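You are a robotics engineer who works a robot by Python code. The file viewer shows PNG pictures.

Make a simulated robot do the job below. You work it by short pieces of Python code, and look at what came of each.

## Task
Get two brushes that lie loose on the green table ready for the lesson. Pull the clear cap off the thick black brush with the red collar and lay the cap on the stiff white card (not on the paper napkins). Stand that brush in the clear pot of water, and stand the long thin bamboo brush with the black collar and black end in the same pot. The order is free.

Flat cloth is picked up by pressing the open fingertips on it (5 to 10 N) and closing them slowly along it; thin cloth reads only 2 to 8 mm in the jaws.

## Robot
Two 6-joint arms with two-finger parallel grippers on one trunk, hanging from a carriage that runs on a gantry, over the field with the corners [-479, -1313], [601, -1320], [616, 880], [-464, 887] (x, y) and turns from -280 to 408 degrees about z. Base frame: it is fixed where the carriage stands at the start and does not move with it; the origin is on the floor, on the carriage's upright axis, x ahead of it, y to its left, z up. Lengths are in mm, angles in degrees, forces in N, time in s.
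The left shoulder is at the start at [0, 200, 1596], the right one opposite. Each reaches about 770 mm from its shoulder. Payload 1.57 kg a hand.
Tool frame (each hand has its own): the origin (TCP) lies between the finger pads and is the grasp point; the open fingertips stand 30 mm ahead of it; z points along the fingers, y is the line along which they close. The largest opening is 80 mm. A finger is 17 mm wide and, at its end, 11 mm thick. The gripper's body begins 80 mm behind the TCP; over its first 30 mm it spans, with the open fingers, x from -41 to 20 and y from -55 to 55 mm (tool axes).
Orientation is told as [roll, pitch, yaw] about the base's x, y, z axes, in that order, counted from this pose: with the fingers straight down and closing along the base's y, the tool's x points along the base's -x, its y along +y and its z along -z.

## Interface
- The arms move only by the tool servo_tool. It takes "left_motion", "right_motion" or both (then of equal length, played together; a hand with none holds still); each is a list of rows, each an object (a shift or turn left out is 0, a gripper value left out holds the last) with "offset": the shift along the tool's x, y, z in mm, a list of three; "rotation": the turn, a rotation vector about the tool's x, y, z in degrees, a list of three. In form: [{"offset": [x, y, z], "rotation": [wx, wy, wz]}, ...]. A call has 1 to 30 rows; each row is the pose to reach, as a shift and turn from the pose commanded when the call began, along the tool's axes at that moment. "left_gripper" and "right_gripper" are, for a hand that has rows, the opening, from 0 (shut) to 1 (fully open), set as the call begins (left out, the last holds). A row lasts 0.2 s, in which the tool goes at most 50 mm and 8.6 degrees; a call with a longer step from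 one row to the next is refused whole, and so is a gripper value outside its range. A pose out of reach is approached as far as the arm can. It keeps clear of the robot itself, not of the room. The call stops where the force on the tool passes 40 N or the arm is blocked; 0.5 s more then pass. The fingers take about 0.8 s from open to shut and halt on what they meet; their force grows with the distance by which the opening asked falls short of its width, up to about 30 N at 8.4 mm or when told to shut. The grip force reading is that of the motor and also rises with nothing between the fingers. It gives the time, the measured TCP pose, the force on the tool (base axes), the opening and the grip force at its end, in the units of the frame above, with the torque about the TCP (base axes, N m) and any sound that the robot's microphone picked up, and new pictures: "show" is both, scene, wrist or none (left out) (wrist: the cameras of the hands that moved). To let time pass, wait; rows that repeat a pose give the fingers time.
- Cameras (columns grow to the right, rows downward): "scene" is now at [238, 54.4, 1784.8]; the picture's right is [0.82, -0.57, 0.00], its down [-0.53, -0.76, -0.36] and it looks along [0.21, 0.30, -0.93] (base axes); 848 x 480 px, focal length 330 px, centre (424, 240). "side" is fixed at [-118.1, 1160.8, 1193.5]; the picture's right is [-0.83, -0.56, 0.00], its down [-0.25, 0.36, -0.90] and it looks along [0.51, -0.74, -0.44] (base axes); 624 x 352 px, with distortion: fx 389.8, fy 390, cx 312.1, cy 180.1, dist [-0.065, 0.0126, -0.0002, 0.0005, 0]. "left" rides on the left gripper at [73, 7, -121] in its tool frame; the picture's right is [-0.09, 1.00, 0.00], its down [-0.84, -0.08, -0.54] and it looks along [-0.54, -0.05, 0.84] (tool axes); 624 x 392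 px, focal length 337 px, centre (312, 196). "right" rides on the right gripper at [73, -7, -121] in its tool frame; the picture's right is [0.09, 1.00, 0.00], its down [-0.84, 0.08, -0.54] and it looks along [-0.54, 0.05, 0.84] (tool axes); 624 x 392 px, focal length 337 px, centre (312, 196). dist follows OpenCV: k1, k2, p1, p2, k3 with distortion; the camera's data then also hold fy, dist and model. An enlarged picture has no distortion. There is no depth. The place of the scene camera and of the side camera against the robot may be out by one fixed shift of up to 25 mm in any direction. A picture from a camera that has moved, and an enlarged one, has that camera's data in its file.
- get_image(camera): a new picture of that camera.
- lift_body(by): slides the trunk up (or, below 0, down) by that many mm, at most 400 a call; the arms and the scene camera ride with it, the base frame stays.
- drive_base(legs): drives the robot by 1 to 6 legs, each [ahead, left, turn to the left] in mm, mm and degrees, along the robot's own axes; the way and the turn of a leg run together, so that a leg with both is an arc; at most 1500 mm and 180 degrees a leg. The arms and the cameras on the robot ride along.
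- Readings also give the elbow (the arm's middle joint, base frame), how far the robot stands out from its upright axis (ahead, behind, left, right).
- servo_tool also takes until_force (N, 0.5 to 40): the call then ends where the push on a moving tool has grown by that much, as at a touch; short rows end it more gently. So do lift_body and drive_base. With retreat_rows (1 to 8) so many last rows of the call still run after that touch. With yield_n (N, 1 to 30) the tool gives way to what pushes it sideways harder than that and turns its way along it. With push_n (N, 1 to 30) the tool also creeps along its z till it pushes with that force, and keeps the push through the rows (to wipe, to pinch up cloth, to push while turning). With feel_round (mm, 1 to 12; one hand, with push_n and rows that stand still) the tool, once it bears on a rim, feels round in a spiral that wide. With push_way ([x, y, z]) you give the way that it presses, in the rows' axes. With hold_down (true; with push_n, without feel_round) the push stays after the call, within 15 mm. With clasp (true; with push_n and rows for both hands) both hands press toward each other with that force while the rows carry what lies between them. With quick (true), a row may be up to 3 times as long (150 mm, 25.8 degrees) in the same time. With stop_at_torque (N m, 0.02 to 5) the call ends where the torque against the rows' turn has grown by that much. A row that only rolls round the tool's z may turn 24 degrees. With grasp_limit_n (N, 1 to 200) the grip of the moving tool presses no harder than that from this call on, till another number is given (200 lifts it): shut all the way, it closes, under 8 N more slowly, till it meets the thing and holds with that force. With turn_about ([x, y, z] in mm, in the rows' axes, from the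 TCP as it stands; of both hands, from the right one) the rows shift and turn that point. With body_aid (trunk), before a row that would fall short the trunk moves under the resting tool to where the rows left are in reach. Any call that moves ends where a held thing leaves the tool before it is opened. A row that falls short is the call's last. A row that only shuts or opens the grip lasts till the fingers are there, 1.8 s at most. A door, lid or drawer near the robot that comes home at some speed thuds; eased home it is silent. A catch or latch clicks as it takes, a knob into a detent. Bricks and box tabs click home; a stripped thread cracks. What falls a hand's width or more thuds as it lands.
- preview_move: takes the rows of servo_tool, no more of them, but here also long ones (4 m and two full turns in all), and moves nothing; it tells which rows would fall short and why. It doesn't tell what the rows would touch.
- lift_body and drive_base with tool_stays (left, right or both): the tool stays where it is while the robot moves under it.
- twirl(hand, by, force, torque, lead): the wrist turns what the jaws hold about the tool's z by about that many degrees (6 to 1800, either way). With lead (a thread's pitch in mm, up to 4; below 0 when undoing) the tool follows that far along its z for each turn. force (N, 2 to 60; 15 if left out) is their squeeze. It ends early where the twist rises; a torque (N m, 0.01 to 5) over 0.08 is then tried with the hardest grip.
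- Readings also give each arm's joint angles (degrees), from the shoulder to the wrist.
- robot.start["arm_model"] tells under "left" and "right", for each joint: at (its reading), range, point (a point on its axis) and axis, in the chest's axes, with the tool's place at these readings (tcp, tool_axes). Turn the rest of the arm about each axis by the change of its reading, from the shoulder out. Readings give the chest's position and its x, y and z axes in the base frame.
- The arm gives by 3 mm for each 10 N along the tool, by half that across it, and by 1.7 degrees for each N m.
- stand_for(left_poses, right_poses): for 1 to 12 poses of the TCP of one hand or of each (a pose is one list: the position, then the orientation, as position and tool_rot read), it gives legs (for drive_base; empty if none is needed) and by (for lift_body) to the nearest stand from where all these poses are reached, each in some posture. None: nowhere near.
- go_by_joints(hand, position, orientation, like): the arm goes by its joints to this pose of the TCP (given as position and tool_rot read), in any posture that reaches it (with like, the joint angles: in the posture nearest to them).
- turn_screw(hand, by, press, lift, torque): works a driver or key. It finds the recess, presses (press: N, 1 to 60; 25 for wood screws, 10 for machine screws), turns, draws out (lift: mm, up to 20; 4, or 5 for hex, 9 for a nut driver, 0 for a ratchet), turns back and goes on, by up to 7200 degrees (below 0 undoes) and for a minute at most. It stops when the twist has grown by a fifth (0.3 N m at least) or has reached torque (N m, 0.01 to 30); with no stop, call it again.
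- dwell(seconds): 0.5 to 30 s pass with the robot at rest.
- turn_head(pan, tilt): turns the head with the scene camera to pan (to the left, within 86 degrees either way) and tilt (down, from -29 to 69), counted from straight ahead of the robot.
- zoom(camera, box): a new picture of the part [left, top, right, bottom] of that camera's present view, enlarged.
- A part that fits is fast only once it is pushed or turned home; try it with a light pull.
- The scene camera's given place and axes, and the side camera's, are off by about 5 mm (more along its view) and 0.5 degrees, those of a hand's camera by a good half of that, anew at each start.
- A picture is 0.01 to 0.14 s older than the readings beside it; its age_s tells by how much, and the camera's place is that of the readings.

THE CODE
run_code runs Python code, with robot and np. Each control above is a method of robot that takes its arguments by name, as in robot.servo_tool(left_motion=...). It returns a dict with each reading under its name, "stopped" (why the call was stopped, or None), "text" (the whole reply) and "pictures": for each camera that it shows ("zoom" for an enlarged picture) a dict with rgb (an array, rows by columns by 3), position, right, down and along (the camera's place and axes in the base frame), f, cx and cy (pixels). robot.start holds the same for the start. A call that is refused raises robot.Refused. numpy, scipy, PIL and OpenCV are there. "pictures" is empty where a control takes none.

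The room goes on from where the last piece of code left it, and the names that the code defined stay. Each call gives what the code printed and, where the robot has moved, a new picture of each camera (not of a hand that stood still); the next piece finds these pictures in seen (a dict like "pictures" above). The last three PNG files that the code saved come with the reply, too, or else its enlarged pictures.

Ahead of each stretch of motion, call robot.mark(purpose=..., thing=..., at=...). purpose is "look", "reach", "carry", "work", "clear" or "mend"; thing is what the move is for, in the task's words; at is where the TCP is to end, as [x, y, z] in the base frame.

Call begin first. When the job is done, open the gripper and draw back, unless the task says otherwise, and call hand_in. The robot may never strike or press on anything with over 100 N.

Request:
begin()

```text
The code runs in /workdir/runs/start0.
time: 0.0
left_position: [281.9, 386.0, 952.6]
left_tool_rot: [0.0, 0.0, 0.0]
left_contact_force: [-1.0, -0.7, 0.2]
left_moment: [-0.01, -0.04, 0.0]
left_finger_gap: 80.2
left_finger_force: 0.0
left_joint angles: [33.6, 26.6, 0.0, 28.3, 0.0, -55.0, -33.6]
left_elbow: [139.5, 289.5, 1339.8]
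right_position: [276.3, 0.6, 953.9]
right_tool_rot: [0.0, 0.0, -0.1]
right_contact_force: [-1.0, 0.3, -0.6]
right_moment: [0.01, 0.01, 0.01]
right_finger_gap: 80.0
right_finger_force: 0.1
right_joint angles: [-36.1, 26.9, 0.0, 28.1, 0.0, -55.0, 36.1]
right_elbow: [135.6, -99.1, 1339.3]
trunk travel left (down, up): [-596.0, 40.0]
robot x, y, heading: [-2.8, -1.2, -0.2]
stands out: [333.0, 94.0, 442.0, 288.0]
chest position: [0.2, -1.0, 1596.7]
chest axes: [[1.0, 0.0, 0.0], [0.0, 1.0, 0.0], [0.0, 0.0, 1.0]]
head pan, tilt: [55.1, 68.8]
at 0 s; pictures: scene, right, left, side
```

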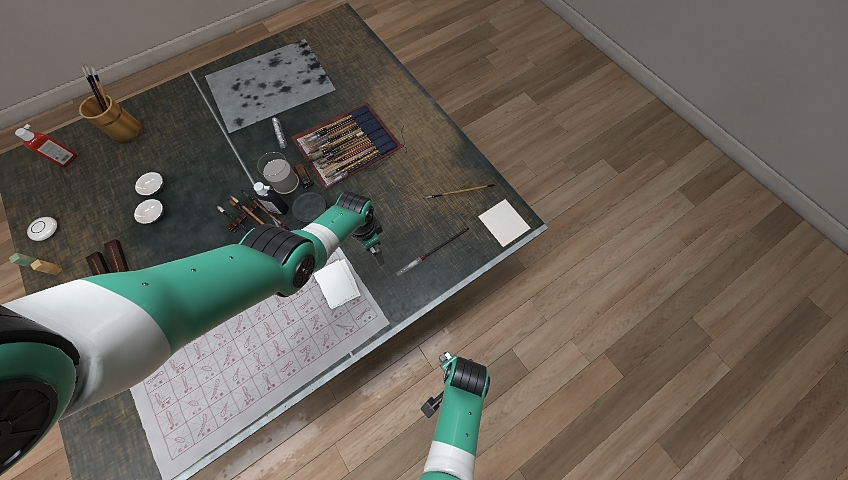

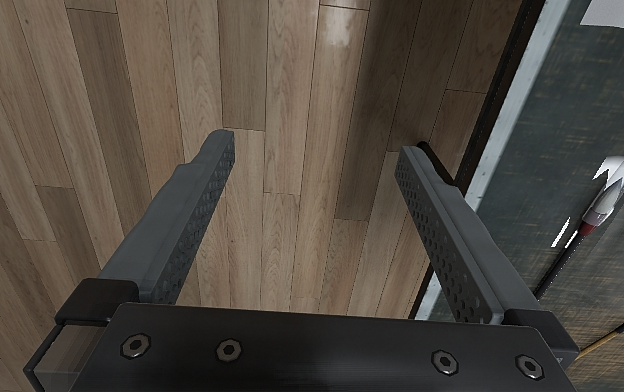

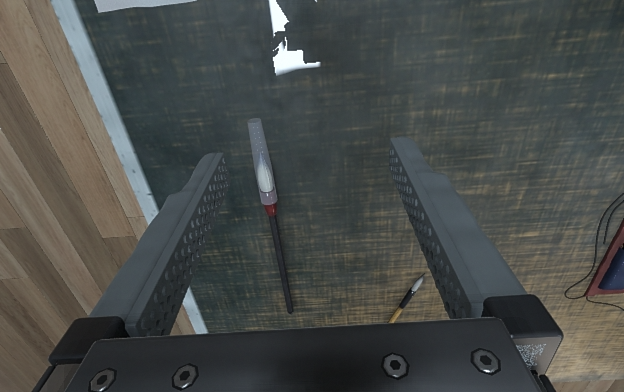

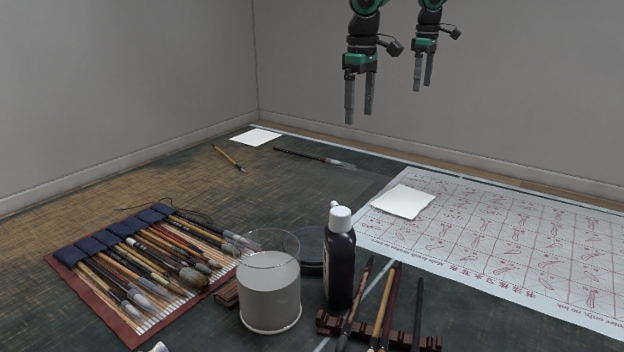

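```python
import json
from PIL import Image
print(robot.start.keys())
for k,v in robot.start['pictures'].items():
    print(k,{a:(b if a!='rgb' else b.shape) for a,b in v.items()})
print(robot.start['arm_model'])
z1=robot.zoom(camera='scene',box=[380,170,560,290])
z2=robot.zoom(camera='scene',box=[220,120,360,240])
z3=robot.zoom(camera='side',box=[200,110,380,200])
```

```text
dict_keys(['stopped', 'text', 'time', 'left_position', 'left_tool_rot', 'left_contact_force', 'left_moment', 'left_finger_gap', 'left_finger_force', 'left_joint angles', 'left_elbow', 'right_position', 'right_tool_rot', 'right_contact_force', 'right_moment', 'right_finger_gap', 'right_finger_force', 'right_joint angles', 'right_elbow', 'trunk travel left (down, up)', 'robot x, y, heading', 'stands out', 'chest position', 'chest axes', 'head pan, tilt', 'pictures', 'arm_model'])
scene {'position': array([ 238. ,   54.4, 1784.8]), 'right': array([ 0.8198, -0.5726,  0.    ]), 'down': array([-0.5337, -0.7641, -0.3624]), 'along': array([ 0.2075,  0.2971, -0.932 ]), 'f': 329.5, 'cx': 424.0, 'cy': 240.0, 'age_s': 0.026, 'rgb': (480, 848, 3)}
right {'position': array([ 202.5,   -7.2, 1075.5]), 'right': array([-9.280e-02,  9.956e-01,  2.000e-04]), 'down': array([0.8371, 0.078 , 0.5414]), 'along': array([ 0.539 ,  0.0504, -0.8408]), 'f': 337.4, 'cx': 312.0, 'cy': 196.0, 'age_s': 0.03, 'rgb': (392, 624, 3)}
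left {'position': array([ 207. ,  393.3, 1074.1]), 'right': array([9.390e-02, 9.956e-01, 2.000e-04]), 'down': array([ 0.8373, -0.0791,  0.541 ]), 'along': array([ 0.5387, -0.0506, -0.841 ]), 'f': 337.4, 'cx': 312.0, 'cy': 196.0, 'age_s': 0.038, 'rgb': (392, 624, 3)}
side {'position': array([-118.1, 1160.8, 1193.5]), 'right': array([-0.8252, -0.5648,  0.    ]), 'down': array([-0.2476,  0.3618, -0.8988]), 'along': array([ 0.5076, -0.7417, -0.4384]), 'f': 389.8, 'cx': 312.1, 'cy': 180.1, 'fy': 390.0, 'dist': array([-0.065 ,  0.0126, -0.0002,  0.0005,  0.    ]), 'model': 'radial', 'age_s': 0.018, 'rgb': (352, 624, 3)}
{'left': {'at': [33.61, 26.62, 0.0, 28.35, 0.0, -55.0, -33.61], 'range': [[-107.0, 107.0], [-66.0, 124.0], [0.0, 0.0], [2.0, 147.0], [-164.0, 164.0], [-55.0, 115.0], [-172.0, 172.0]], 'point': [[0.0, 199.6, 95.2], [0.0, 199.6, 0.0], [33.9, 222.1, -81.2], [137.9, 291.2, -255.8], [173.2, 314.7, -326.4], [282.2, 387.1, -418.2], [282.2, 387.1, -488.2]], 'axis': [[0.0, 0.0, 1.0], [0.5535, -0.8328, 0.0], [0.0, 0.0, 0.0], [0.5535, -0.8328, 0.0], [-0.6819, -0.4532, 0.5741], [0.5535, -0.8328, 0.0], [0.0006, 0.0003, 1.0]], 'slides': [False, False, False, False, False, False, False], 'tcp': [282.1, 387.1, -643.2], 'tool_axes': [[-1.0, 0.0, 0.0006], [0.0, 1.0, -0.0003], [-0.0006, -0.0003, -1.0]]}, 'right': {'at': [-36.06, 26.89, 0.0, 28.12, 0.0, -55.0, 36.05], 'range': [[-107.0, 107.0], [-66.0, 124.0], [0.0, 0.0], [2.0, 147.0], [-164.0, 164.0], [-55.0, 115.0], [-172.0, 172.0]], 'point': [[0.0, -199.6, 95.2], [0.0, -199.6, 0.0], [33.2, -175.4, -81.0], [134.8, -101.4, -255.0], [169.2, -76.4, -325.5], [275.1, 0.7, -417.2], [275.1, 0.7, -487.2]], 'axis': [[0.0, 0.0, -1.0], [0.5886, -0.8084, 0.0], [0.0, 0.0, 0.0], [0.5886, -0.8084, 0.0], [0.6623, 0.4822, -0.5735], [0.5886, -0.8084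, 0.0], [0.0001, 0.0001, -1.0]], 'slides': [False, False, False, False, False, False, False], 'tcp': [275.1, 0.7, -642.2], 'tool_axes': [[-1.0, 0.0, -0.0001], [0.0, 1.0, 0.0001], [0.0001, 0.0001, -1.0]]}}
at 0 s; pictures: 002_zoom.png, 003_zoom.png, 004_zoom.png
```

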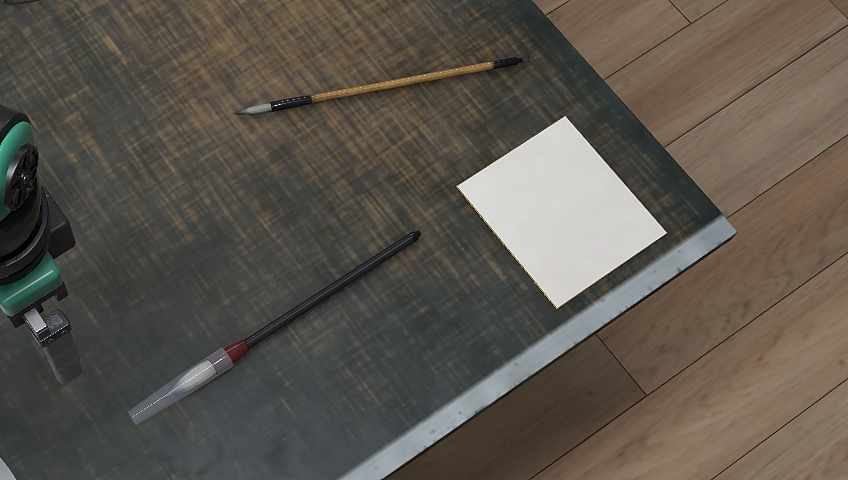

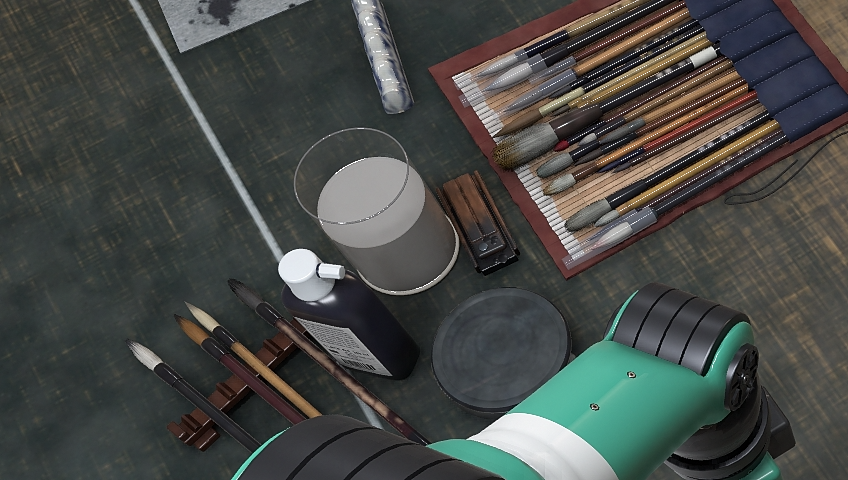

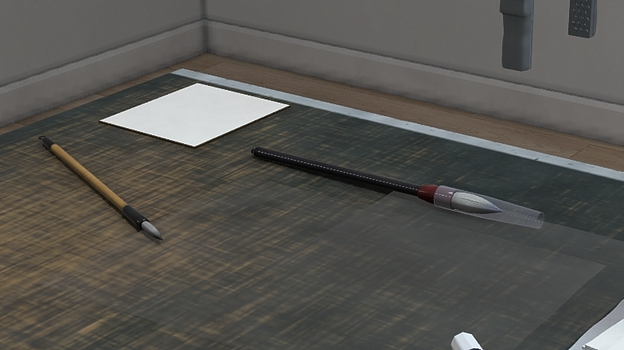

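```python
def ray(p,u,v):
    x=(u-p['cx'])/p['f']; y=(v-p['cy'])/p.get('fy',p['f'])
    if p.get('dist') is not None:
        import cv2
        K=np.array([[p['f'],0,p['cx']],[0,p.get('fy',p['f']),p['cy']],[0,0,1]])
        x,y=cv2.undistortPoints(np.array([[[u,v]]],float),K,np.array(p['dist'],float))[0,0]
    d=np.array(p['along'])+x*np.array(p['right'])+y*np.array(p['down'])
    return np.array(p['position'],float),d/np.linalg.norm(d)
def onz(p,u,v,z):
    o,d=ray(p,u,v); return o+d*(z-o[2])/d[2]
def tri(*obs):
    A=np.zeros((3,3));b=np.zeros(3);rs=[]
    for p,u,v in obs:
        o,d=ray(p,u,v);M=np.eye(3)-np.outer(d,d);A+=M;b+=M@o;rs.append((o,M))
    X=np.linalg.solve(A,b)
    return X,[round(float(np.linalg.norm(M@(X-o))),1) for o,M in rs]
def proj(p,X):
    d=np.array(X,float)-np.array(p['position'])
    z=d@p['along']
    return np.array([p['cx']+p['f']*(d@p['right'])/z,p['cy']+p.get('fy',p['f'])*(d@p['down'])/z])
np.set_printoptions(precision=1,suppress=True)
Z1,Z2,Z3=[z['pictures']['zoom'] for z in (z1,z2,z3)]
for Z in (Z1,Z2,Z3): print({a:(b if a!='rgb' else b.shape) for a,b in Z.items()})
Z4=robot.zoom(camera='left',box=[110,100,450,330])['pictures']['zoom']
Z5=robot.zoom(camera='right',box=[420,140,624,330])['pictures']['zoom']
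Z6=robot.zoom(camera='side',box=[170,190,410,350])['pictures']['zoom']
for Z in (Z4,Z5,Z6): print({a:(b if a!='rgb' else b.shape) for a,b in Z.items()})
```

```text
{'position': array([ 238. ,   54.4, 1784.8]), 'right': array([ 0.8, -0.6,  0. ]), 'down': array([-0.5, -0.8, -0.4]), 'along': array([ 0.2,  0.3, -0.9]), 'f': 1317.9, 'cx': 240.0, 'cy': 280.0, 'age_s': 0.026, 'rgb': (480, 848, 3)}
{'position': array([ 238. ,   54.4, 1784.8]), 'right': array([ 0.8, -0.6,  0. ]), 'down': array([-0.5, -0.8, -0.4]), 'along': array([ 0.2,  0.3, -0.9]), 'f': 1317.9, 'cx': 960.0, 'cy': 480.0, 'age_s': 0.026, 'rgb': (480, 848, 3)}
{'position': array([-118.1, 1160.8, 1193.5]), 'right': array([-0.8, -0.6,  0. ]), 'down': array([-0.2,  0.4, -0.9]), 'along': array([ 0.5, -0.7, -0.4]), 'f': 1342.5, 'cx': 389.0, 'cy': 262.1, 'age_s': 0.018, 'rgb': (350, 624, 3)}
{'position': array([ 207. ,  393.3, 1074.1]), 'right': array([0.1, 1. , 0. ]), 'down': array([ 0.8, -0.1,  0.5]), 'along': array([ 0.5, -0.1, -0.8]), 'f': 575.0, 'cx': 366.5, 'cy': 163.6, 'age_s': 0.038, 'rgb': (392, 624, 3)}
{'position': array([ 202.5,   -7.2, 1075.5]), 'right': array([-0.1,  1. ,  0. ]), 'down': array([0.8, 0.1, 0.5]), 'along': array([ 0.5,  0.1, -0.8]), 'f': 696.1, 'cx': -19.7, 'cy': 115.5, 'age_s': 0.03, 'rgb': (392, 624, 3)}
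{'position': array([-118.1, 1160.8, 1193.5]), 'right': array([-0.8, -0.6,  0. ]), 'down': array([-0.2,  0.4, -0.9]), 'along': array([ 0.5, -0.7, -0.4]), 'f': 834.5, 'cx': 360.8, 'cy': -21.4, 'age_s': 0.018, 'rgb': (350, 624, 3)}
at 0 s; pictures: 005_zoom.png, 006_zoom.png, 007_zoom.png
```

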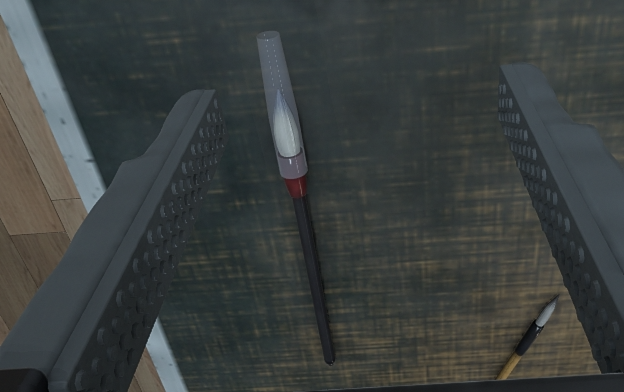

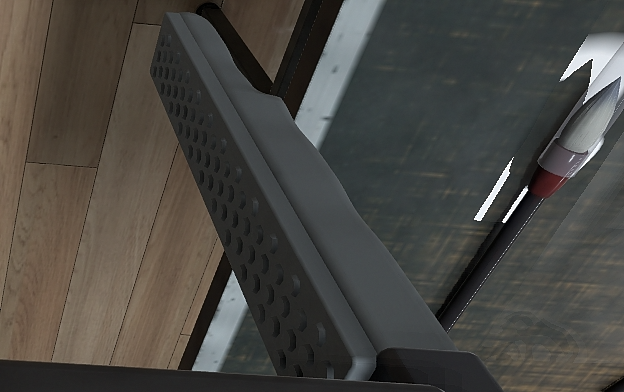

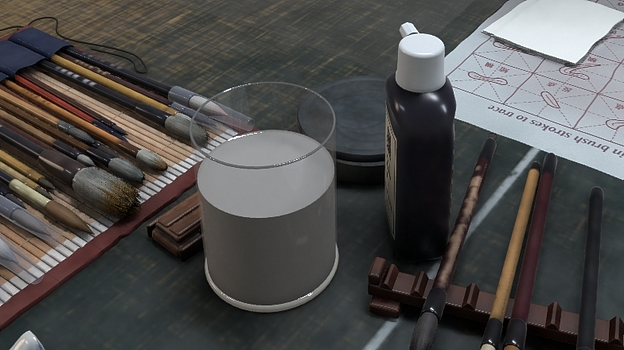

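```python
np.set_printoptions(precision=1,suppress=True)
pts={
'collar_j':dict(L=(299,196),R=(538,196),S=(246,345),D=(419,192)),
'cap_mouth':dict(L=(294.5,175),R=(553,169),S=(228,356),D=(437,195.5)),
'cap_end':dict(L=(268,35),S=(132,418),D=(542,220)),
'butt':dict(L=(330.5,364),S=(420,234),D=(252,152)),
'bam_tip':dict(L=(559,295),S=(235,114),D=(163,239)),
'bam_colend':dict(L=(519,353),S=(312,99),D=(126,210)),
'bam_butt':dict(S=(523,60),D=(45,141)),
'card1':dict(S=(457,186),D=(195,147)),
'card2':dict(S=(566,116),D=(99,121)),
'card3':dict(S=(667,233),D=(196,83)),
'card4':dict(S=(557,308),D=(290,104)),
}
C=dict(L=Z4,R=Z5,S=Z1,D=Z3)
for k,v in pts.items():
    print(k)
    for combo in ('LR','LS','LD','SD'):
        if all(c in v for c in combo):
            print('   ',combo,*tri(*[(C[c],*v[c]) for c in combo]))
```

```text
collar_j
    LR [422.6 328.9 770.4] [0.1, 0.1]
    LS [435.  328.8 757.8] [4.2, 4.2]
    LD [421.4 329.4 772.4] [0.4, 0.4]
    SD [430.3 325.8 771.1] [5.5, 5.5]
cap_mouth
    LR [405.3 328.5 769.6] [0.9, 0.9]
    LS [416.9 329.  759.4] [4.4, 4.4]
    LD [404.3 329.3 773.5] [0.4, 0.4]
    SD [412.9 326.2 772.3] [5.4, 5.4]
cap_end
    LS [321.7 329.8 761.4] [6.1, 6.1]
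    LD [310.3 330.3 776.7] [0.3, 0.3]
    SD [319.6 326.4 774.7] [6.9, 6.9]
butt
    LS [615.3 326.8 753.5] [3.4, 3.4]
    LD [596.3 327.2 767. ] [0.7, 0.7]
    SD [607.1 323.1 766.5] [5.7, 5.7]
bam_tip
    LS [555.9 516.  746.3] [1.7, 1.7]
    LD [533.  506.5 768.8] [1.3, 1.3]
    SD [544.1 503.8 768.7] [5.9, 5.9]
bam_colend
    LS [619.4 487.2 749.6] [2.1, 2.1]
    LD [597.2 480.4 767.2] [1.0, 1.0]
    SD [608.  477.9 767.4] [6.0, 6.0]
bam_butt
    SD [784.  402.5 765. ] [7.2, 7.2]
card1
    SD [659.7 339.8 765.6] [6.6, 6.6]
card2
    SD [779.8 338.4 765.1] [6.4, 6.4]
card3
    SD [777.9 205.1 765.6] [5.9, 5.9]
card4
    SD [657.7 206.  767.2] [6.5, 6.5]
at 0 s; pictures: none, as the robot has not moved
```

```python
from scipy.optimize import least_squares
def shifted(p,s):
    q=dict(p); q['position']=np.array(p['position'])+s; return q
def res(s):
    r=[]
    for k,v in pts.items():
        obs=[((shifted(C[c],s[:3]) if c=='S' else shifted(C[c],s[3:]) if c=='D' else C[c]),*v[c]) for c in v]
        X,_=tri(*obs)
        for p,u,w in obs:
            o,d=ray(p,u,w); r+=list((np.eye(3)-np.outer(d,d))@(X-o))
    return np.r_[r,0.02*s]
sol=least_squares(res,np.zeros(6)); sS=sol.x[:3]; sD=sol.x[3:]; print(sol.x,np.abs(sol.fun).max())
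P={}
for k,v in pts.items():
    obs=[((shifted(C[c],sS) if c=='S' else shifted(C[c],sD) if c=='D' else C[c]),*v[c]) for c in v]
    P[k],e=tri(*obs); print(k,P[k],e)
Z7=robot.zoom(camera='scene',box=[245,140,325,215])['pictures']['zoom']
Z8=robot.zoom(camera='side',box=[215,220,335,345])['pictures']['zoom']
Z9=robot.zoom(camera='left',box=[215,110,325,230])['pictures']['zoom']
for Z in (Z7,Z8,Z9): print(Z['f'],Z['cx'],Z['cy'],Z['rgb'].shape)
```

```text
[-11.7   2.5 -11.   -1.1   3.1  -1.6] 1.1575798663230146
collar_j [422.6 328.9 769.7] [0.3, 0.6, 0.9, 0.6]
cap_mouth [405.2 328.7 769.9] [0.8, 1.0, 0.6, 0.7]
cap_end [312.3 329.2 772.7] [0.4, 1.2, 1.1]
butt [598.1 326.7 764.3] [0.3, 0.6, 0.5]
bam_tip [535.2 507.  765.8] [0.7, 0.3, 0.7]
bam_colend [599.  481.  764.7] [0.2, 0.3, 0.4]
bam_butt [774.  406.4 762.2] [0.9, 0.9]
card1 [650.4 343.7 763.1] [0.4, 0.4]
card2 [769.9 342.5 762.4] [0.1, 0.1]
card3 [767.9 209.7 763. ] [0.4, 0.4]
card4 [648.3 210.4 765. ] [0.2, 0.2]
2108.7 1313.6 640.0 (480, 848, 3)
1070.0 415.7 -109.5 (350, 624, 3)
1102.1 449.2 280.9 (392, 624, 3)
at 0 s; pictures: 008_zoom.png, 009_zoom.png, 010_zoom.png
```

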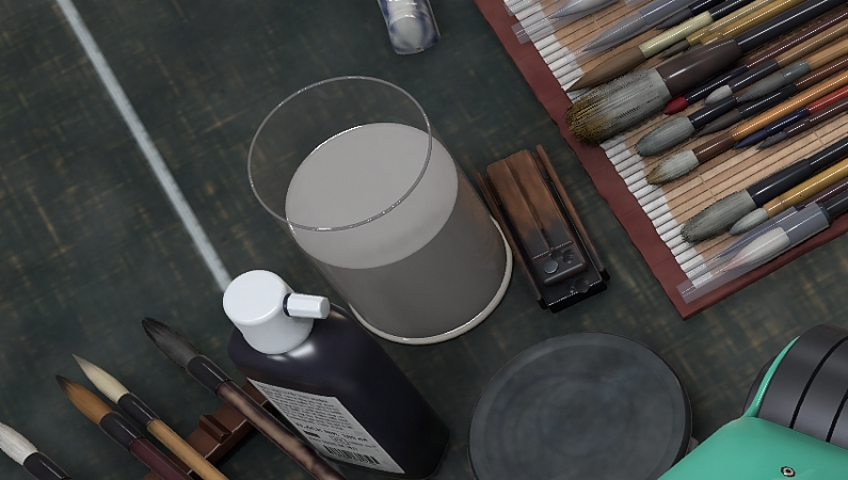

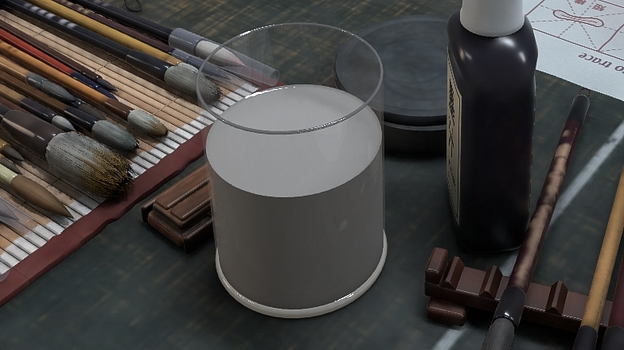

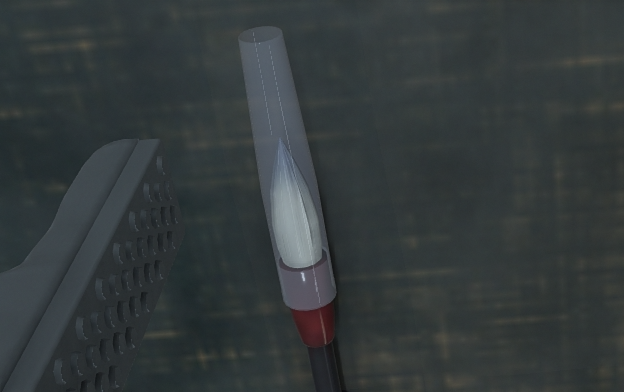

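```python
S7=shifted(Z7,sS); D8=shifted(Z8,sD)
rimS=[(248,170),(350,76),(432,145),(320,230),(275,110),(410,98),(400,200),(268,212)]
rimD=[(196,82),(290,22),(384,73),(290,133),(230,38),(350,33),(350,118),(225,118)]
def circ(obs,x0):
    def r(x):
        out=[]
        for p,L in obs:
            for u,v in L:
                X=onz(p,u,v,x[2]); out.append(np.hypot(*(X[:2]-x[:2]))-x[3])
        return out
    s=least_squares(r,x0); return s.x,np.abs(s.fun).max()
print('rim',circ([(S7,rimS),(D8,rimD)],[180,750,880,45]))
watS=[(287,205),(380,123),(457,185),(360,268),(315,148),(430,245)]
watD=[(206,145),(295,84),(382,135),(295,197),(240,186),(350,182)]
print('water',circ([(S7,watS),(D8,watD)],[180,750,850,45]))
baseS=[(420,345),(512,262),(480,322),(360,325)]
baseD=[(300,318),(216,268),(387,250),(250,307),(360,295)]
print('base',circ([(S7,baseS),(D8,baseD)],[180,750,765,45]))
print('bottle top',tri((shifted(Z2,sS),299,266),(shifted(Z6,sD),421,45)))
# cap widths
for name,a,b,z in [('capend',(238,38),(283,33),772.5),('capmouth',(283,303),(337,295),770),('collarend',(303,345),(333,341),769.5),('handle',(313,375),(338,372),769)]:
    A=onz(Z9,*a,z);B=onz(Z9,*b,z);print(name,(A+B)/2,np.linalg.norm(A-B))
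for name,uv,z in [('tip',(280,139),772),('ferr front',(303,262),770.5)]:
    print(name,onz(Z9,*uv,z))
S1=shifted(Z1,sS)
for name,a,b,z in [('bam',(400,78),(401.5,87),765),('bamcol',(290,98),(292,109),765),('handle',(330,286),(336,296),767)]:
    A=onz(S1,*a,z);B=onz(S1,*b,z);print(name,(A+B)/2,np.linalg.norm(A-B))
print(onz(S1,272,107,765),onz(S1,494,65,764),onz(S1,530,59,762))
S0=shifted(robot.start['pictures']['scene'],sS)
for uv in [(547,226),(388,323),(170,478),(347,3),(190,72),(313,273),(343,259),(360,294),(331,309)]:
    print(uv,onz(S0,*uv,760))
```

```text
rim (array([177.1, 837.4, 878. ,  45.7]), np.float64(2.6591008990638443))
water (array([177.5, 837.6, 838.8,  44.5]), np.float64(1.9042389006346738))
base (array([176.8, 838.7, 763.5,  46.6]), np.float64(1.4596580133586272))
bottle top (array([112.2, 754.3, 914.8]), [1.2, 1.2])
capend [312.5 329.5 772.5] 13.02895733840474
capmouth [404.6 328.4 770. ] 18.40129639432768
collarend [423.  328.1 769.5] 10.473638286559847
handle [436.5 328.5 769. ] 8.876233797616571
tip [345.2 329.2 772. ]
ferr front [389.8 328.6 770.5]
bam [671.6 449.7 765. ] 8.988886349378062
bamcol [581.1 487.7 765. ] 10.902527505654247
handle [507.2 326.4 767. ] 9.911164618069687
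[565.6 494.3 765. ] [749.8 417.1 764. ] [780.7 404.4 762. ]
(547, 226) [819.3 185.  760. ]
(388, 323) [210.  222.5 760. ]
(170, 478) [-461.5  215.3  760. ]
(347, 3) [ 830.  1537.5  760. ]
(190, 72) [  87.1 1540.2  760. ]
(313, 273) [ 98.5 489.7 760. ]
(343, 259) [199.9 475.8 760. ]
(360, 294) [186.2 346.3 760. ]
(331, 309) [ 89.9 357.3 760. ]
at 0 s; pictures: none, as the robot has not moved
```

```python
from scipy.spatial.transform import Rotation as Rot, Slerp
AM=robot.start['arm_model']
R0=np.diag([-1.,1,-1])
def Rrpy(r): return Rot.from_euler('xyz',r,degrees=True).as_matrix()@R0
def rpy(R): return Rot.from_matrix(R@R0.T).as_euler('xyz',degrees=True)
def Rz(a): return Rot.from_euler('z',a,degrees=True).as_matrix()
def fk(h,q,allp=False):
    m=AM[h]; R=np.eye(3); t=np.zeros(3); pts_=[]
    for i in range(7):
        p=np.array(m['point'][i]); pts_.append(R@p+t)
        ax=np.array(m['axis'][i]); n=np.linalg.norm(ax)
        if n<.5: continue
        Ri=Rot.from_rotvec(ax/n*np.radians(q[i]-m['at'][i])).as_matrix()
        t=t+R@(p-Ri@p); R=R@Ri
    T=R@np.array(m['tool_axes']).T; T=Rot.from_matrix(T).as_matrix()
    P_=R@np.array(m['tcp'])+t
    return (P_,T,pts_) if allp else (P_,T)
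IDX=[0,1,3,4,5,6]
def ik(h,p,R,stand,q0):
    # stand=(x,y,heading,chest z)
    Rb=Rz(stand[2]); pc=Rb.T@(np.array(p)-np.array([stand[0],stand[1],stand[3]])); Rc=Rb.T@R
    rg=np.array(AM[h]['range'])[IDX]
    def f(x):
        q=np.zeros(7);q[IDX]=x;P_,T=fk(h,q)
        return np.r_[P_-pc,200*Rot.from_matrix(T@Rc.T).as_rotvec(),0.002*(x-np.array(q0)[IDX])]
    s=least_squares(f,np.clip(np.array(q0)[IDX],rg[:,0]+.01,rg[:,1]-.01),bounds=(rg[:,0],rg[:,1]))
    q=np.zeros(7);q[IDX]=s.x
    return q,round(float(np.linalg.norm(s.fun[:6])),1)
st=robot.start
def cur(h,s=None):
    s=s or st
    return np.array(s[h+'_position'],float),Rrpy(s[h+'_tool_rot'])
def row(p0,Ra,p,R):
    return dict(offset=[float(x) for x in Ra.T@(np.array(p)-p0)],rotation=[float(x) for x in np.degrees(Rot.from_matrix(Ra.T@R).as_rotvec())])
def to_now(stand,p,R,s=None):
    s=s or st
    Rb=Rz(stand[2]); pc=Rb.T@(np.array(p)-np.array([stand[0],stand[1],stand[3]])); Rc=Rb.T@R
    Rn=Rz(s['robot x, y, heading'][2]); return Rn@pc+np.array(s['chest position']),Rn@Rc
qL0=np.array(st['left_joint angles']);qR0=np.array(st['right_joint angles'])
for A in [(324,376,-45,1500),(350,430,-60,1500),(445,490,-90,1500)]:
    print('stand',A)
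    for h,p,q0 in [('left',(535,328,791),qL0),('right',(358,329,791),qR0),('left',(575,328,791),qL0),('right',(318,329,791),qR0)]:
        print('  ',h,p,*ik(h,p,R0,A,q0))
    pl,Rl=to_now(A,(535,328,791),R0); pr,Rr=to_now(A,(358,329,791),R0)
    r=robot.preview_move(left_motion=[row(*cur('left'),pl,Rl)],right_motion=[row(*cur('right'),pr,Rr)])
    print(r['text'])
print(robot.stand_for(left_poses=[[535,328,791,0,0,0]],right_poses=[[358,329,791,0,0,0],[290,329,791,0,0,0]]))
print(robot.stand_for(right_poses=[[535,328,791,0,0,0]],left_poses=[[358,329,791,0,0,0],[290,329,791,0,0,0]]))
```

```text
stand (324, 376, -45, 1500)
   left (535, 328, 791) [-24.7   3.3   0.   44.1   0.  -47.5  69.7] 0.0
   right (358, 329, 791) [-73.3   2.7   0.   45.   -0.  -47.7  28.3] 0.0
   left (575, 328, 791) [-14.8   7.8   0.   37.8   0.  -45.6  59.8] 0.0
   right (318, 329, 791) [-79.9  -4.6   0.   53.6  -0.  -49.   34.9] 0.0
left hand would fall short: row 1 (row 1: joint 5 at its end (1 is at the shoulder); short by 291.0 mm and 44.0 degrees; another posture of the arm reaches the last pose; with body_aid the robot looks for a place from which the rows are in reach)
right hand would fall short: row 1 (row 1: joint 5 at its end (1 is at the shoulder); short by 220.0 mm and 43.0 degrees; another posture of the arm reaches the last pose; with body_aid the robot looks for a place from which the rows are in reach)
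stand (350, 430, -60, 1500)
   left (535, 328, 791) [-26.5   3.5   0.   44.    0.  -47.4  86.5] 0.0
   right (358, 329, 791) [-59.6  -1.3   0.   50.   -0.  -48.6  -0.4] 0.0
   left (575, 328, 791) [-15.5   5.    0.   41.8   0.  -46.8  75.5] 0.0
   right (318, 329, 791) [-59.5  -9.    0.   58.   -0.  -48.9  -0.5] 0.0
left hand would fall short: row 1 (row 1: joint 5 at its end (1 is at the shoulder); short by 293.0 mm and 57.0 degrees; another posture of the arm reaches the last pose; with body_aid the robot looks for a place from which the rows are in reach)
right hand would fall short: row 1 (row 1: joint 5 at its end (1 is at the shoulder); short by 192.0 mm and 57.0 degrees; another posture of the arm reaches the last pose; with body_aid the robot looks for a place from which the rows are in reach)
stand (445, 490, -90, 1500)
   left (535, 328, 791) [-34.1   1.9   0.   46.    0.  -47.9 124. ] 0.0
   right (358, 329, 791) [-35.    2.1   0.   45.7  -0.  -47.8 -55. ] 0.0
   left (575, 328, 791) [-23.2  -2.2   0.   51.1   0.  -48.8 113.2] 0.0
   right (318, 329, 791) [-24.3  -2.2   0.   51.   -0.  -48.8 -65.7] 0.0
left hand would fall short: row 1 (row 1: joint 5 at its end (1 is at the shoulder); short by 323.0 mm and 89.0 degrees; another posture of the arm reaches the last pose; with body_aid the robot looks for a place from which the rows are in reach)
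right hand would fall short: row 1 (row 1: joint 5 at its end (1 is at the shoulder); short by 141.0 mm and 79.0 degrees; another posture of the arm reaches the last pose; with body_aid the robot looks for a place from which the rows are in reach)
{'stopped': None, 'text': 'legs: [[450.0, 300.0, 0.0], [0.0, 0.0, -60.0]]\nby: -200.0', 'legs': [[450.0, 300.0, 0.0], [0.0, 0.0, -60.0]], 'by': -200.0, 'pictures': {}}
{'stopped': None, 'text': 'legs: None\nby: None', 'legs': None, 'by': None, 'pictures': {}}
at 0 s; pictures: scene, side
```

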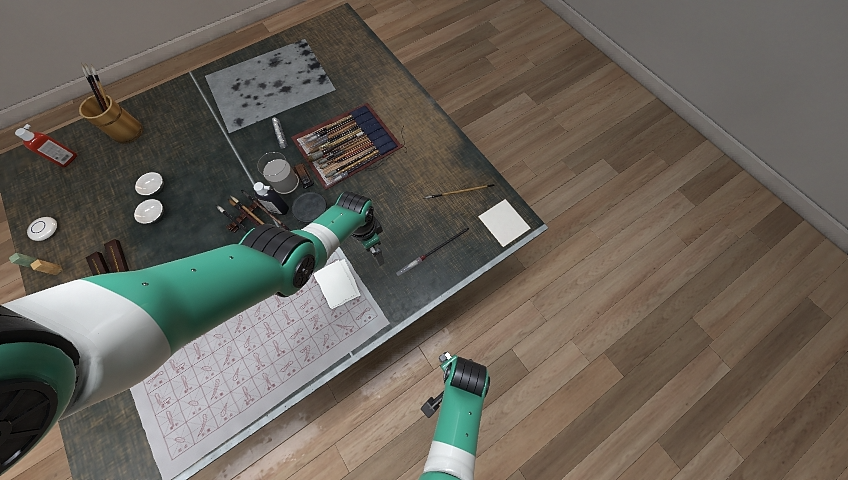

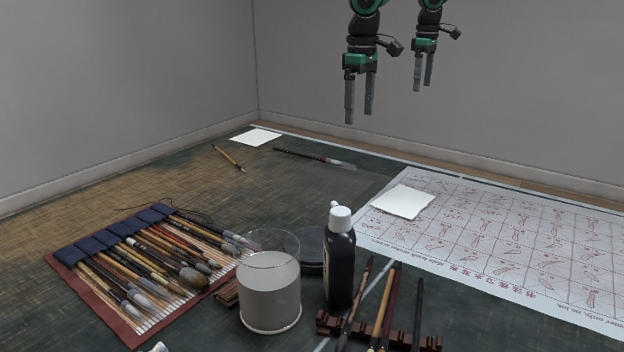

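```python
def world(h,q,s=None):
    s=s or st
    P_,T=fk(h,q); Rn=np.array(s['chest axes']).T
    Rn=Rz(s['robot x, y, heading'][2])
    return Rn@P_+np.array(s['chest position']),Rn@T
def ease(n):
    t=np.arange(1,n+1)/n; return 0.5*t+0.5*(3*t**2-2*t**3)
def jrows(h,qa,qb,n,s=None):
    pa,Ra=world(h,qa,s); out=[]
    for t in ease(n):
        p,R=world(h,qa+(qb-qa)*t,s); out.append(row(pa,Ra,p,R))
    return out
def chk(rows):
    o=np.array([[0,0,0]]+[r['offset'] for r in rows]); Rs=Rot.from_rotvec(np.radians([[0,0,0]]+[r['rotation'] for r in rows]))
    return round(np.linalg.norm(np.diff(o,axis=0),axis=1).max(),1),round(np.degrees((Rs[:-1].inv()*Rs[1:]).magnitude()).max(),1)
for A in [(324,376,-45,1500),(350,430,-60,1500),(380,460,-70,1500),(445,490,-90,1500)]:
    for pl,pr in [((535,328,791),(358,329,791)),((575,328,791),(318,329,791))]:
        ql,_=ik('left',pl,R0,A,qL0); qr,_=ik('right',pr,R0,A,qR0)
        rl=jrows('left',qL0,ql,14); rr=jrows('right',qR0,qr,14)
        print(A,pl,chk(rl),chk(rr),robot.preview_move(left_motion=rl,right_motion=rr)['text'])
```

```text
(324, 376, -45, 1500) (535, 328, 791) (np.float64(28.8), np.float64(4.0)) (np.float64(21.3), np.float64(4.0)) every row is in reach
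(324, 376, -45, 1500) (575, 328, 791) (np.float64(24.8), np.float64(4.0)) (np.float64(24.8), np.float64(4.0)) every row is in reach
(350, 430, -60, 1500) (535, 328, 791) (np.float64(29.6), np.float64(5.3)) (np.float64(18.4), np.float64(5.3)) every row is in reach
(350, 430, -60, 1500) (575, 328, 791) (np.float64(25.2), np.float64(5.3)) (np.float64(21.1), np.float64(5.3)) every row is in reach
(380, 460, -70, 1500) (535, 328, 791) (np.float64(30.6), np.float64(6.2)) (np.float64(16.8), np.float64(6.2)) every row is in reach
(380, 460, -70, 1500) (575, 328, 791) (np.float64(26.2), np.float64(6.2)) (np.float64(19.3), np.float64(6.2)) every row is in reach
(445, 490, -90, 1500) (535, 328, 791) (np.float64(32.6), np.float64(8.0)) (np.float64(14.2), np.float64(8.0)) every row is in reach
(445, 490, -90, 1500) (575, 328, 791) (np.float64(28.7), np.float64(8.0)) (np.float64(16.6), np.float64(8.0)) every row is in reach
at 0 s; pictures: scene, side
```

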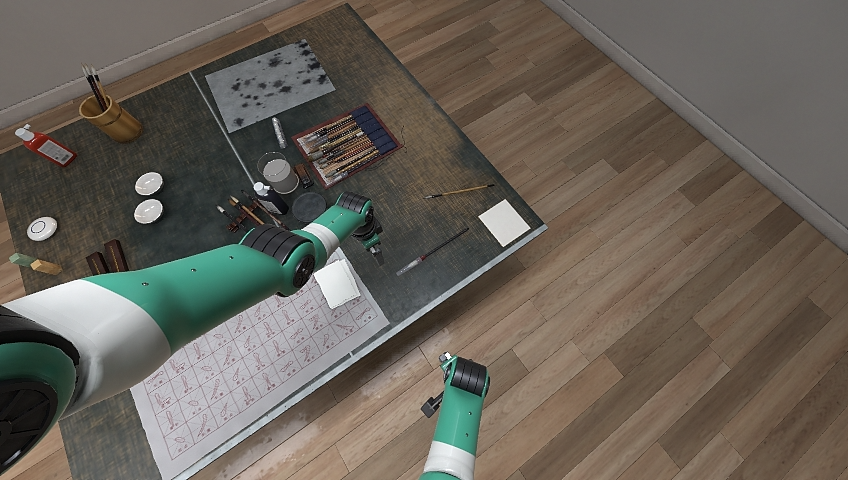

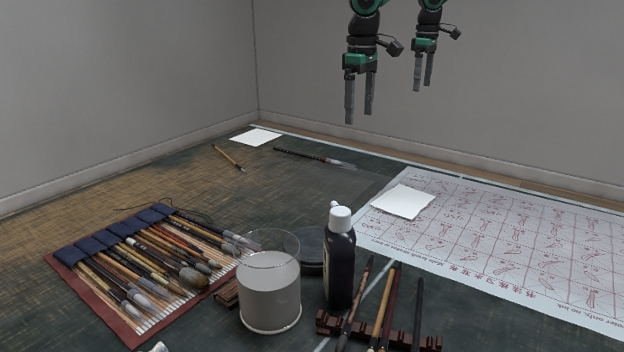

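```python
POT=np.array([177.2,837.6]); 
def potpose(az,lean,L,tip,back=25.):
    # hand points along azimuth az; brush tip = +tool x, butt leans away from the hand
    e=np.array([np.cos(np.radians(az)),np.sin(np.radians(az)),0]); up=np.array([0,0,1.]); a=np.radians(lean)
    x=-(np.sin(a)*e+np.cos(a)*up); z=np.cos(a)*e-np.sin(a)*up; y=np.cross(z,x)
    return np.array(tip)-L*x-back*z,np.c_[x,y,z]
def best(h,p,R,stand):
    out=[]
    for q5 in (-80,80):
        q,e=ik(h,p,R,stand,np.array([0,10,0,70,q5,-35,-q5*(1 if h=='left' else 1)]))
        if e<1 and q[5]<0: out.append(q)
    return out
for Cs in [(560,600,145,1500),(520,530,130,1500),(470,470,120,1500),(420,450,100,1500)]:
    print(Cs)
    for h,azs in [('left',(120,135)),('right',(165,180,195))]:
        for az in azs:
            for tz,lean in [(905,15),(767,20)]:
                p,R=potpose(az,lean,187,[*POT,tz])
                print('  ',h,az,tz,p,best(h,p,R,Cs)[:1])
Z=robot.zoom(camera='side',box=[320,0,480,130])
```

```text
(560, 600, 145, 1500)
   left 120 905 [ 165.1  858.6 1092.1] [array([-18.7,   4.7,   0. ,  81.1,  29.4, -12.4, -30.5])]
   left 120 767 [157.  872.6 951.3] []
   left 135 905 [ 160.1  854.7 1092.1] [array([-28.5,   5.8,   0. ,  79.7, -58.7, -21. ,  61.9])]
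   left 135 767 [148.6 866.2 951.3] []
   right 165 905 [ 153.8  843.9 1092.1] [array([-30.6,   9.1,   0. ,  75.4, -46.8, -14.1,  48.7])]
   right 165 767 [138.1 848.1 951.3] []
   right 180 905 [ 152.9  837.6 1092.1] [array([-21.3,   9.4,   0. ,  75. ,  54.1, -16.4, -56.6])]
   right 180 767 [136.7 837.6 951.3] []
   right 195 905 [ 153.8  831.3 1092.1] [array([-13.2,  14. ,   0. ,  68.4,  75. , -36.8, -82.4])]
   right 195 767 [138.1 827.1 951.3] []
(520, 530, 130, 1500)
   left 120 905 [ 165.1  858.6 1092.1] [array([-20.8,   3.6,   0. ,  82.5, -43.2, -15.4,  45. ])]
   left 120 767 [157.  872.6 951.3] []
   left 135 905 [ 160.1  854.7 1092.1] [array([-29.9,   7.5,   0. ,  77.5, -71.1, -35.7,  77.4])]
   left 135 767 [148.6 866.2 951.3] []
   right 165 905 [ 153.8  843.9 1092.1] [array([-27.3,  14.2,   0. ,  68.3,  44.8, -10.6, -46.3])]
   right 165 767 [138.1 848.1 951.3] []
   right 180 905 [ 152.9  837.6 1092.1] [array([-19.4,  18. ,   0. ,  62.4,  76.6, -30.4, -83.3])]
   right 180 767 [136.7 837.6 951.3] []
   right 195 905 [ 153.8  831.3 1092.1] [array([-13.4,  27. ,   0. ,  47.5,  83.3, -49.6, -97.8])]
   right 195 767 [138.1 827.1 951.3] []
(470, 470, 120, 1500)
   left 120 905 [ 165.1  858.6 1092.1] [array([-25.5,   6.9,   0. ,  78.3, -66. , -27.1,  70.5])]
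   left 120 767 [157.  872.6 951.3] []
   left 135 905 [ 160.1  854.7 1092.1] [array([-32.9,  13.3,   0. ,  69.5, -76.2, -47.5,  86. ])]
   left 135 767 [148.6 866.2 951.3] []
   right 165 905 [ 153.8  843.9 1092.1] [array([-22. ,  18.6,   0. ,  61.6,  74.8, -23. , -79.8])]
   right 165 767 [138.1 848.1 951.3] []
   right 180 905 [ 152.9  837.6 1092.1] [array([-15.5,  26.1,   0. ,  49.1,  83.8, -42.9, -95.8])]
   right 180 767 [136.7 837.6 951.3] []
   right 195 905 [ 153.8  831.3 1092.1] []
   right 195 767 [138.1 827.1 951.3] []
(420, 450, 100, 1500)
   left 120 905 [ 165.1  858.6 1092.1] [array([-21.2,  -1.2,   0. ,  88.1, -71. , -42.3,  77.8])]
   left 120 767 [157.  872.6 951.3] []
   left 135 905 [ 160.1  854.7 1092.1] []
   left 135 767 [148.6 866.2 951.3] []
   right 165 905 [ 153.8  843.9 1092.1] [array([ -29.9,   30.3,    0. ,   41.6,   90. ,  -33.8, -100.3])]
   right 165 767 [138.1 848.1 951.3] []
   right 180 905 [ 152.9  837.6 1092.1] []
   right 180 767 [136.7 837.6 951.3] []
   right 195 905 [ 153.8  831.3 1092.1] []
   right 195 767 [138.1 827.1 951.3] []
at 0 s; pictures: 026_zoom.png
```

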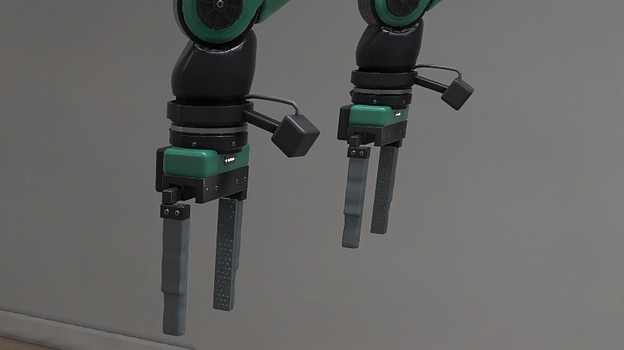

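```python
def leg_to(x,y,hd,s=None):
    s=s or st
    x0,y0,h0=s['robot x, y, heading']; D=(Rz(h0).T@np.array([x-x0,y-y0,0]))[:2]; th=np.radians(hd-h0)
    if abs(th)>1e-3:
        V=np.array([[np.sin(th),-(1-np.cos(th))],[1-np.cos(th),np.sin(th)]])/th; D=np.linalg.solve(V,D)
    return [float(D[0]),float(D[1]),float(hd-h0)]
def stand_now(s=None):
    s=s or st
    return (s['chest position'][0],s['chest position'][1],s['robot x, y, heading'][2],s['chest position'][2])
def show(s):
    print('stopped',s['stopped'],'t',s['time'])
    for h in ('left','right'):
        if h+'_position' in s:
            print(h,s[h+'_position'],s[h+'_tool_rot'],'F',s[h+'_contact_force'],'M',s[h+'_moment'],'gap',s[h+'_finger_gap'],s[h+'_finger_force'],'q',s[h+'_joint angles'])
    print(s.get('robot x, y, heading'),s.get('chest position'),s.get('chest axes'))
robot.mark(purpose='reach',thing='thick black brush with the red collar and its clear cap',at=[532,328,791])
leg=leg_to(352,377,-50); print(leg)
st=robot.drive_base(legs=[leg]); print(st['text'])
```

```text
[166.04103350336075, 508.85918031828834, -49.8]
time: 3.2
left_position: [833.2, 410.6, 952.7]
left_tool_rot: [0.0, 0.0, -50.0]
left_contact_force: [-0.2, -0.6, 0.7]
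left_moment: [0.03, -0.01, -0.02]
left_finger_gap: 80.2
left_finger_force: 0.1
left_joint angles: [33.6, 26.6, 0.0, 28.3, 0.0, -55.0, -33.6]
left_elbow: [664.2, 455.9, 1340.8]
right_position: [532.6, 166.2, 954.3]
right_tool_rot: [0.0, -0.1, -50.0]
right_contact_force: [0.1, -0.2, 0.5]
right_moment: [0.03, 0.0, 0.0]
right_finger_gap: 80.0
right_finger_force: 0.0
right_joint angles: [-36.1, 26.9, 0.0, 28.1, 0.0, -55.0, 36.1]
right_elbow: [364.5, 209.7, 1341.1]
trunk travel left (down, up): [-596.0, 40.0]
robot x, y, heading: [355.8, 375.3, -49.9]
stands out: [333.0, 94.0, 442.0, 288.0]
chest position: [355.2, 376.9, 1596.2]
chest axes: [[0.6425, -0.7663, 0.0], [0.7663, 0.6425, 0.0], [0.0, 0.0, 1.0]]
head pan, tilt: [55.1, 68.8]
at 3 s; pictures: scene, right, left, side
```

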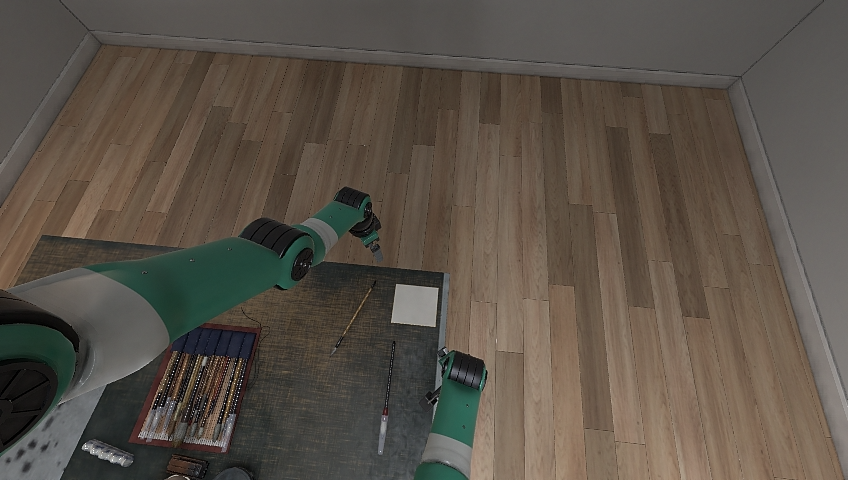

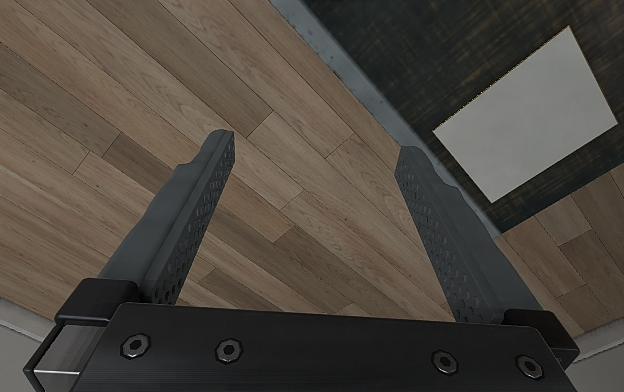

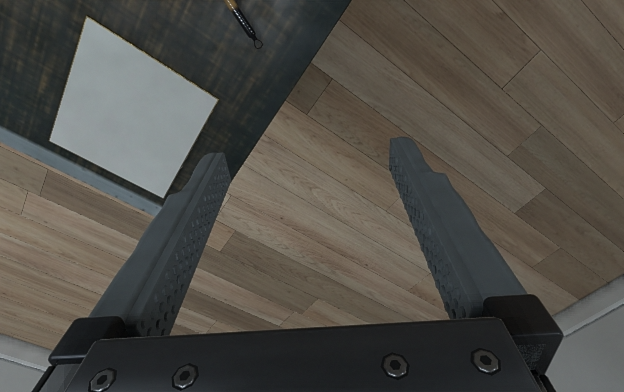

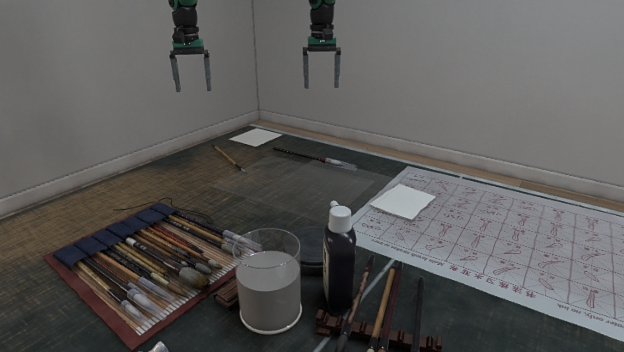

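```python
L1=seen['left'];R1=seen['right'];SC1=seen['scene']
ZL=robot.zoom(camera='left',box=[20,0,340,210])['pictures']['zoom']
ZR=robot.zoom(camera='right',box=[330,10,624,220])['pictures']['zoom']
ZS=robot.zoom(camera='side',box=[190,110,430,245])['pictures']['zoom']
for k,l,r in [('card1',(87,16),(570,26)),('card2',(218.5,99.5),(618,124)),('card3',(164,198),(492,203.5)),('card4',(49,140),(433,131))]:
    print(k,*tri((L1,*l),(R1,*r)),P[k])
```

```text
card1 [654.4 346.1 764.6] [1.7, 1.7] [650.4 343.7 763.1]
card2 [772.8 344.9 763.8] [1.7, 1.7] [769.9 342.5 762.4]
card3 [772.3 212.3 763.6] [1.7, 1.7] [767.9 209.7 763. ]
card4 [653.1 213.6 764.2] [2.0, 2.0] [648.3 210.4 765. ]
at 3 s; pictures: 029_zoom.png, 030_zoom.png, 031_zoom.png
```

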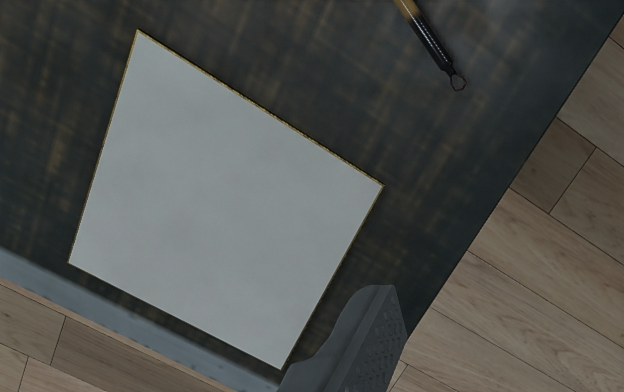

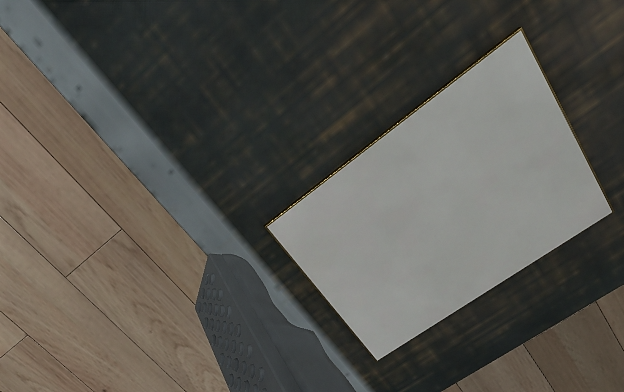

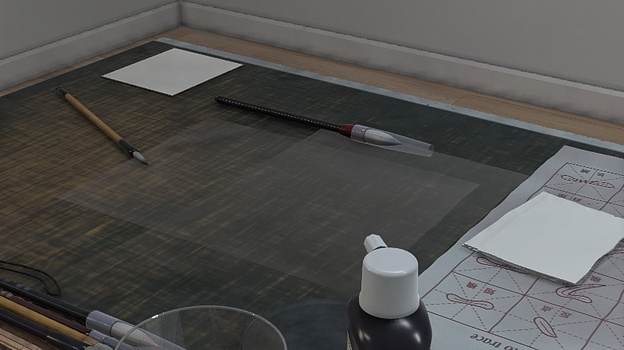

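```python
def qof(h,s=None): return np.array((s or st)[h+'_joint angles'],float)
def plan_j(h,p,R,n,s=None,seed=None):
    """joint-space arc from the present pose to (p,R); the model's small error is blended out"""
    s=s or st; qa=qof(h,s); pa,Ra=cur(h,s); S=stand_now(s)
    qb,e=ik(h,p,R,S,qa if seed is None else seed); assert e<1.5,(e,qb)
    p0,Rm0=world(h,qa,s); dp=pa-p0; dR=Rot.from_matrix(Ra@Rm0.T).as_rotvec()
    out=[]; path=[]
    for t in ease(n):
        pw,Rw=world(h,qa+(qb-qa)*t,s); pw=pw+dp*(1-t); Rw=Rot.from_rotvec(dR*(1-t)).as_matrix()@Rw
        out.append(row(pa,Ra,pw,Rw)); path.append((pw,Rw))
    return out,qb,path
RG=Rrpy([0,0,-0.5])
rl,ql,pl=plan_j('left',(532,327.5,892),RG,11); rr,qr,pr=plan_j('right',(360,329,892),RG,11)
print(ql,qr,chk(rl),chk(rr)); print(np.array([np.linalg.norm(a[0]-b[0]) for a,b in zip(pl,pr)]))
pv=robot.preview_move(left_motion=rl,right_motion=rr)['text']; print(pv)
if pv.startswith('every'):
    st=robot.servo_tool(left_motion=rl,right_motion=rr,left_gripper=0.5,right_gripper=0.55); show(st)
```

```text
[-32.4  -2.7   0.   53.3   0.  -50.6  81.8] [-77.   -3.2   0.   53.9  -0.  -50.6  27.6] (np.float64(40.6), np.float64(5.6)) (np.float64(29.8), np.float64(5.6))
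[359.4 325.1 289.3 256.5 229.5 209.1 194.4 184.2 177.4 173.6 172. ]
every row is in reach
stopped None t 6.0
left [531.1, 326.3, 891.7] [0.1, -0.3, -0.7] F [0.5, -0.3, 0.5] M [0.0, 0.03, -0.02] gap 40.0 0.1 q [-32.9, -2.6, 0.0, 53.4, -0.4, -50.9, 82.4]
right [358.8, 330.1, 891.5] [0.2, -0.1, -0.6] F [-0.1, 0.1, -0.3] M [-0.01, 0.02, 0.01] gap 43.9 0.0 q [-77.1, -3.3, 0.0, 54.1, 0.2, -50.6, 27.6]
[356.1, 375.5, -49.9] [355.6, 377.1, 1596.2] [[0.6423, -0.7664, 0.0], [0.7664, 0.6423, 0.0], [0.0, 0.0, 1.0]]
at 6 s; pictures: scene, right, left, side
```

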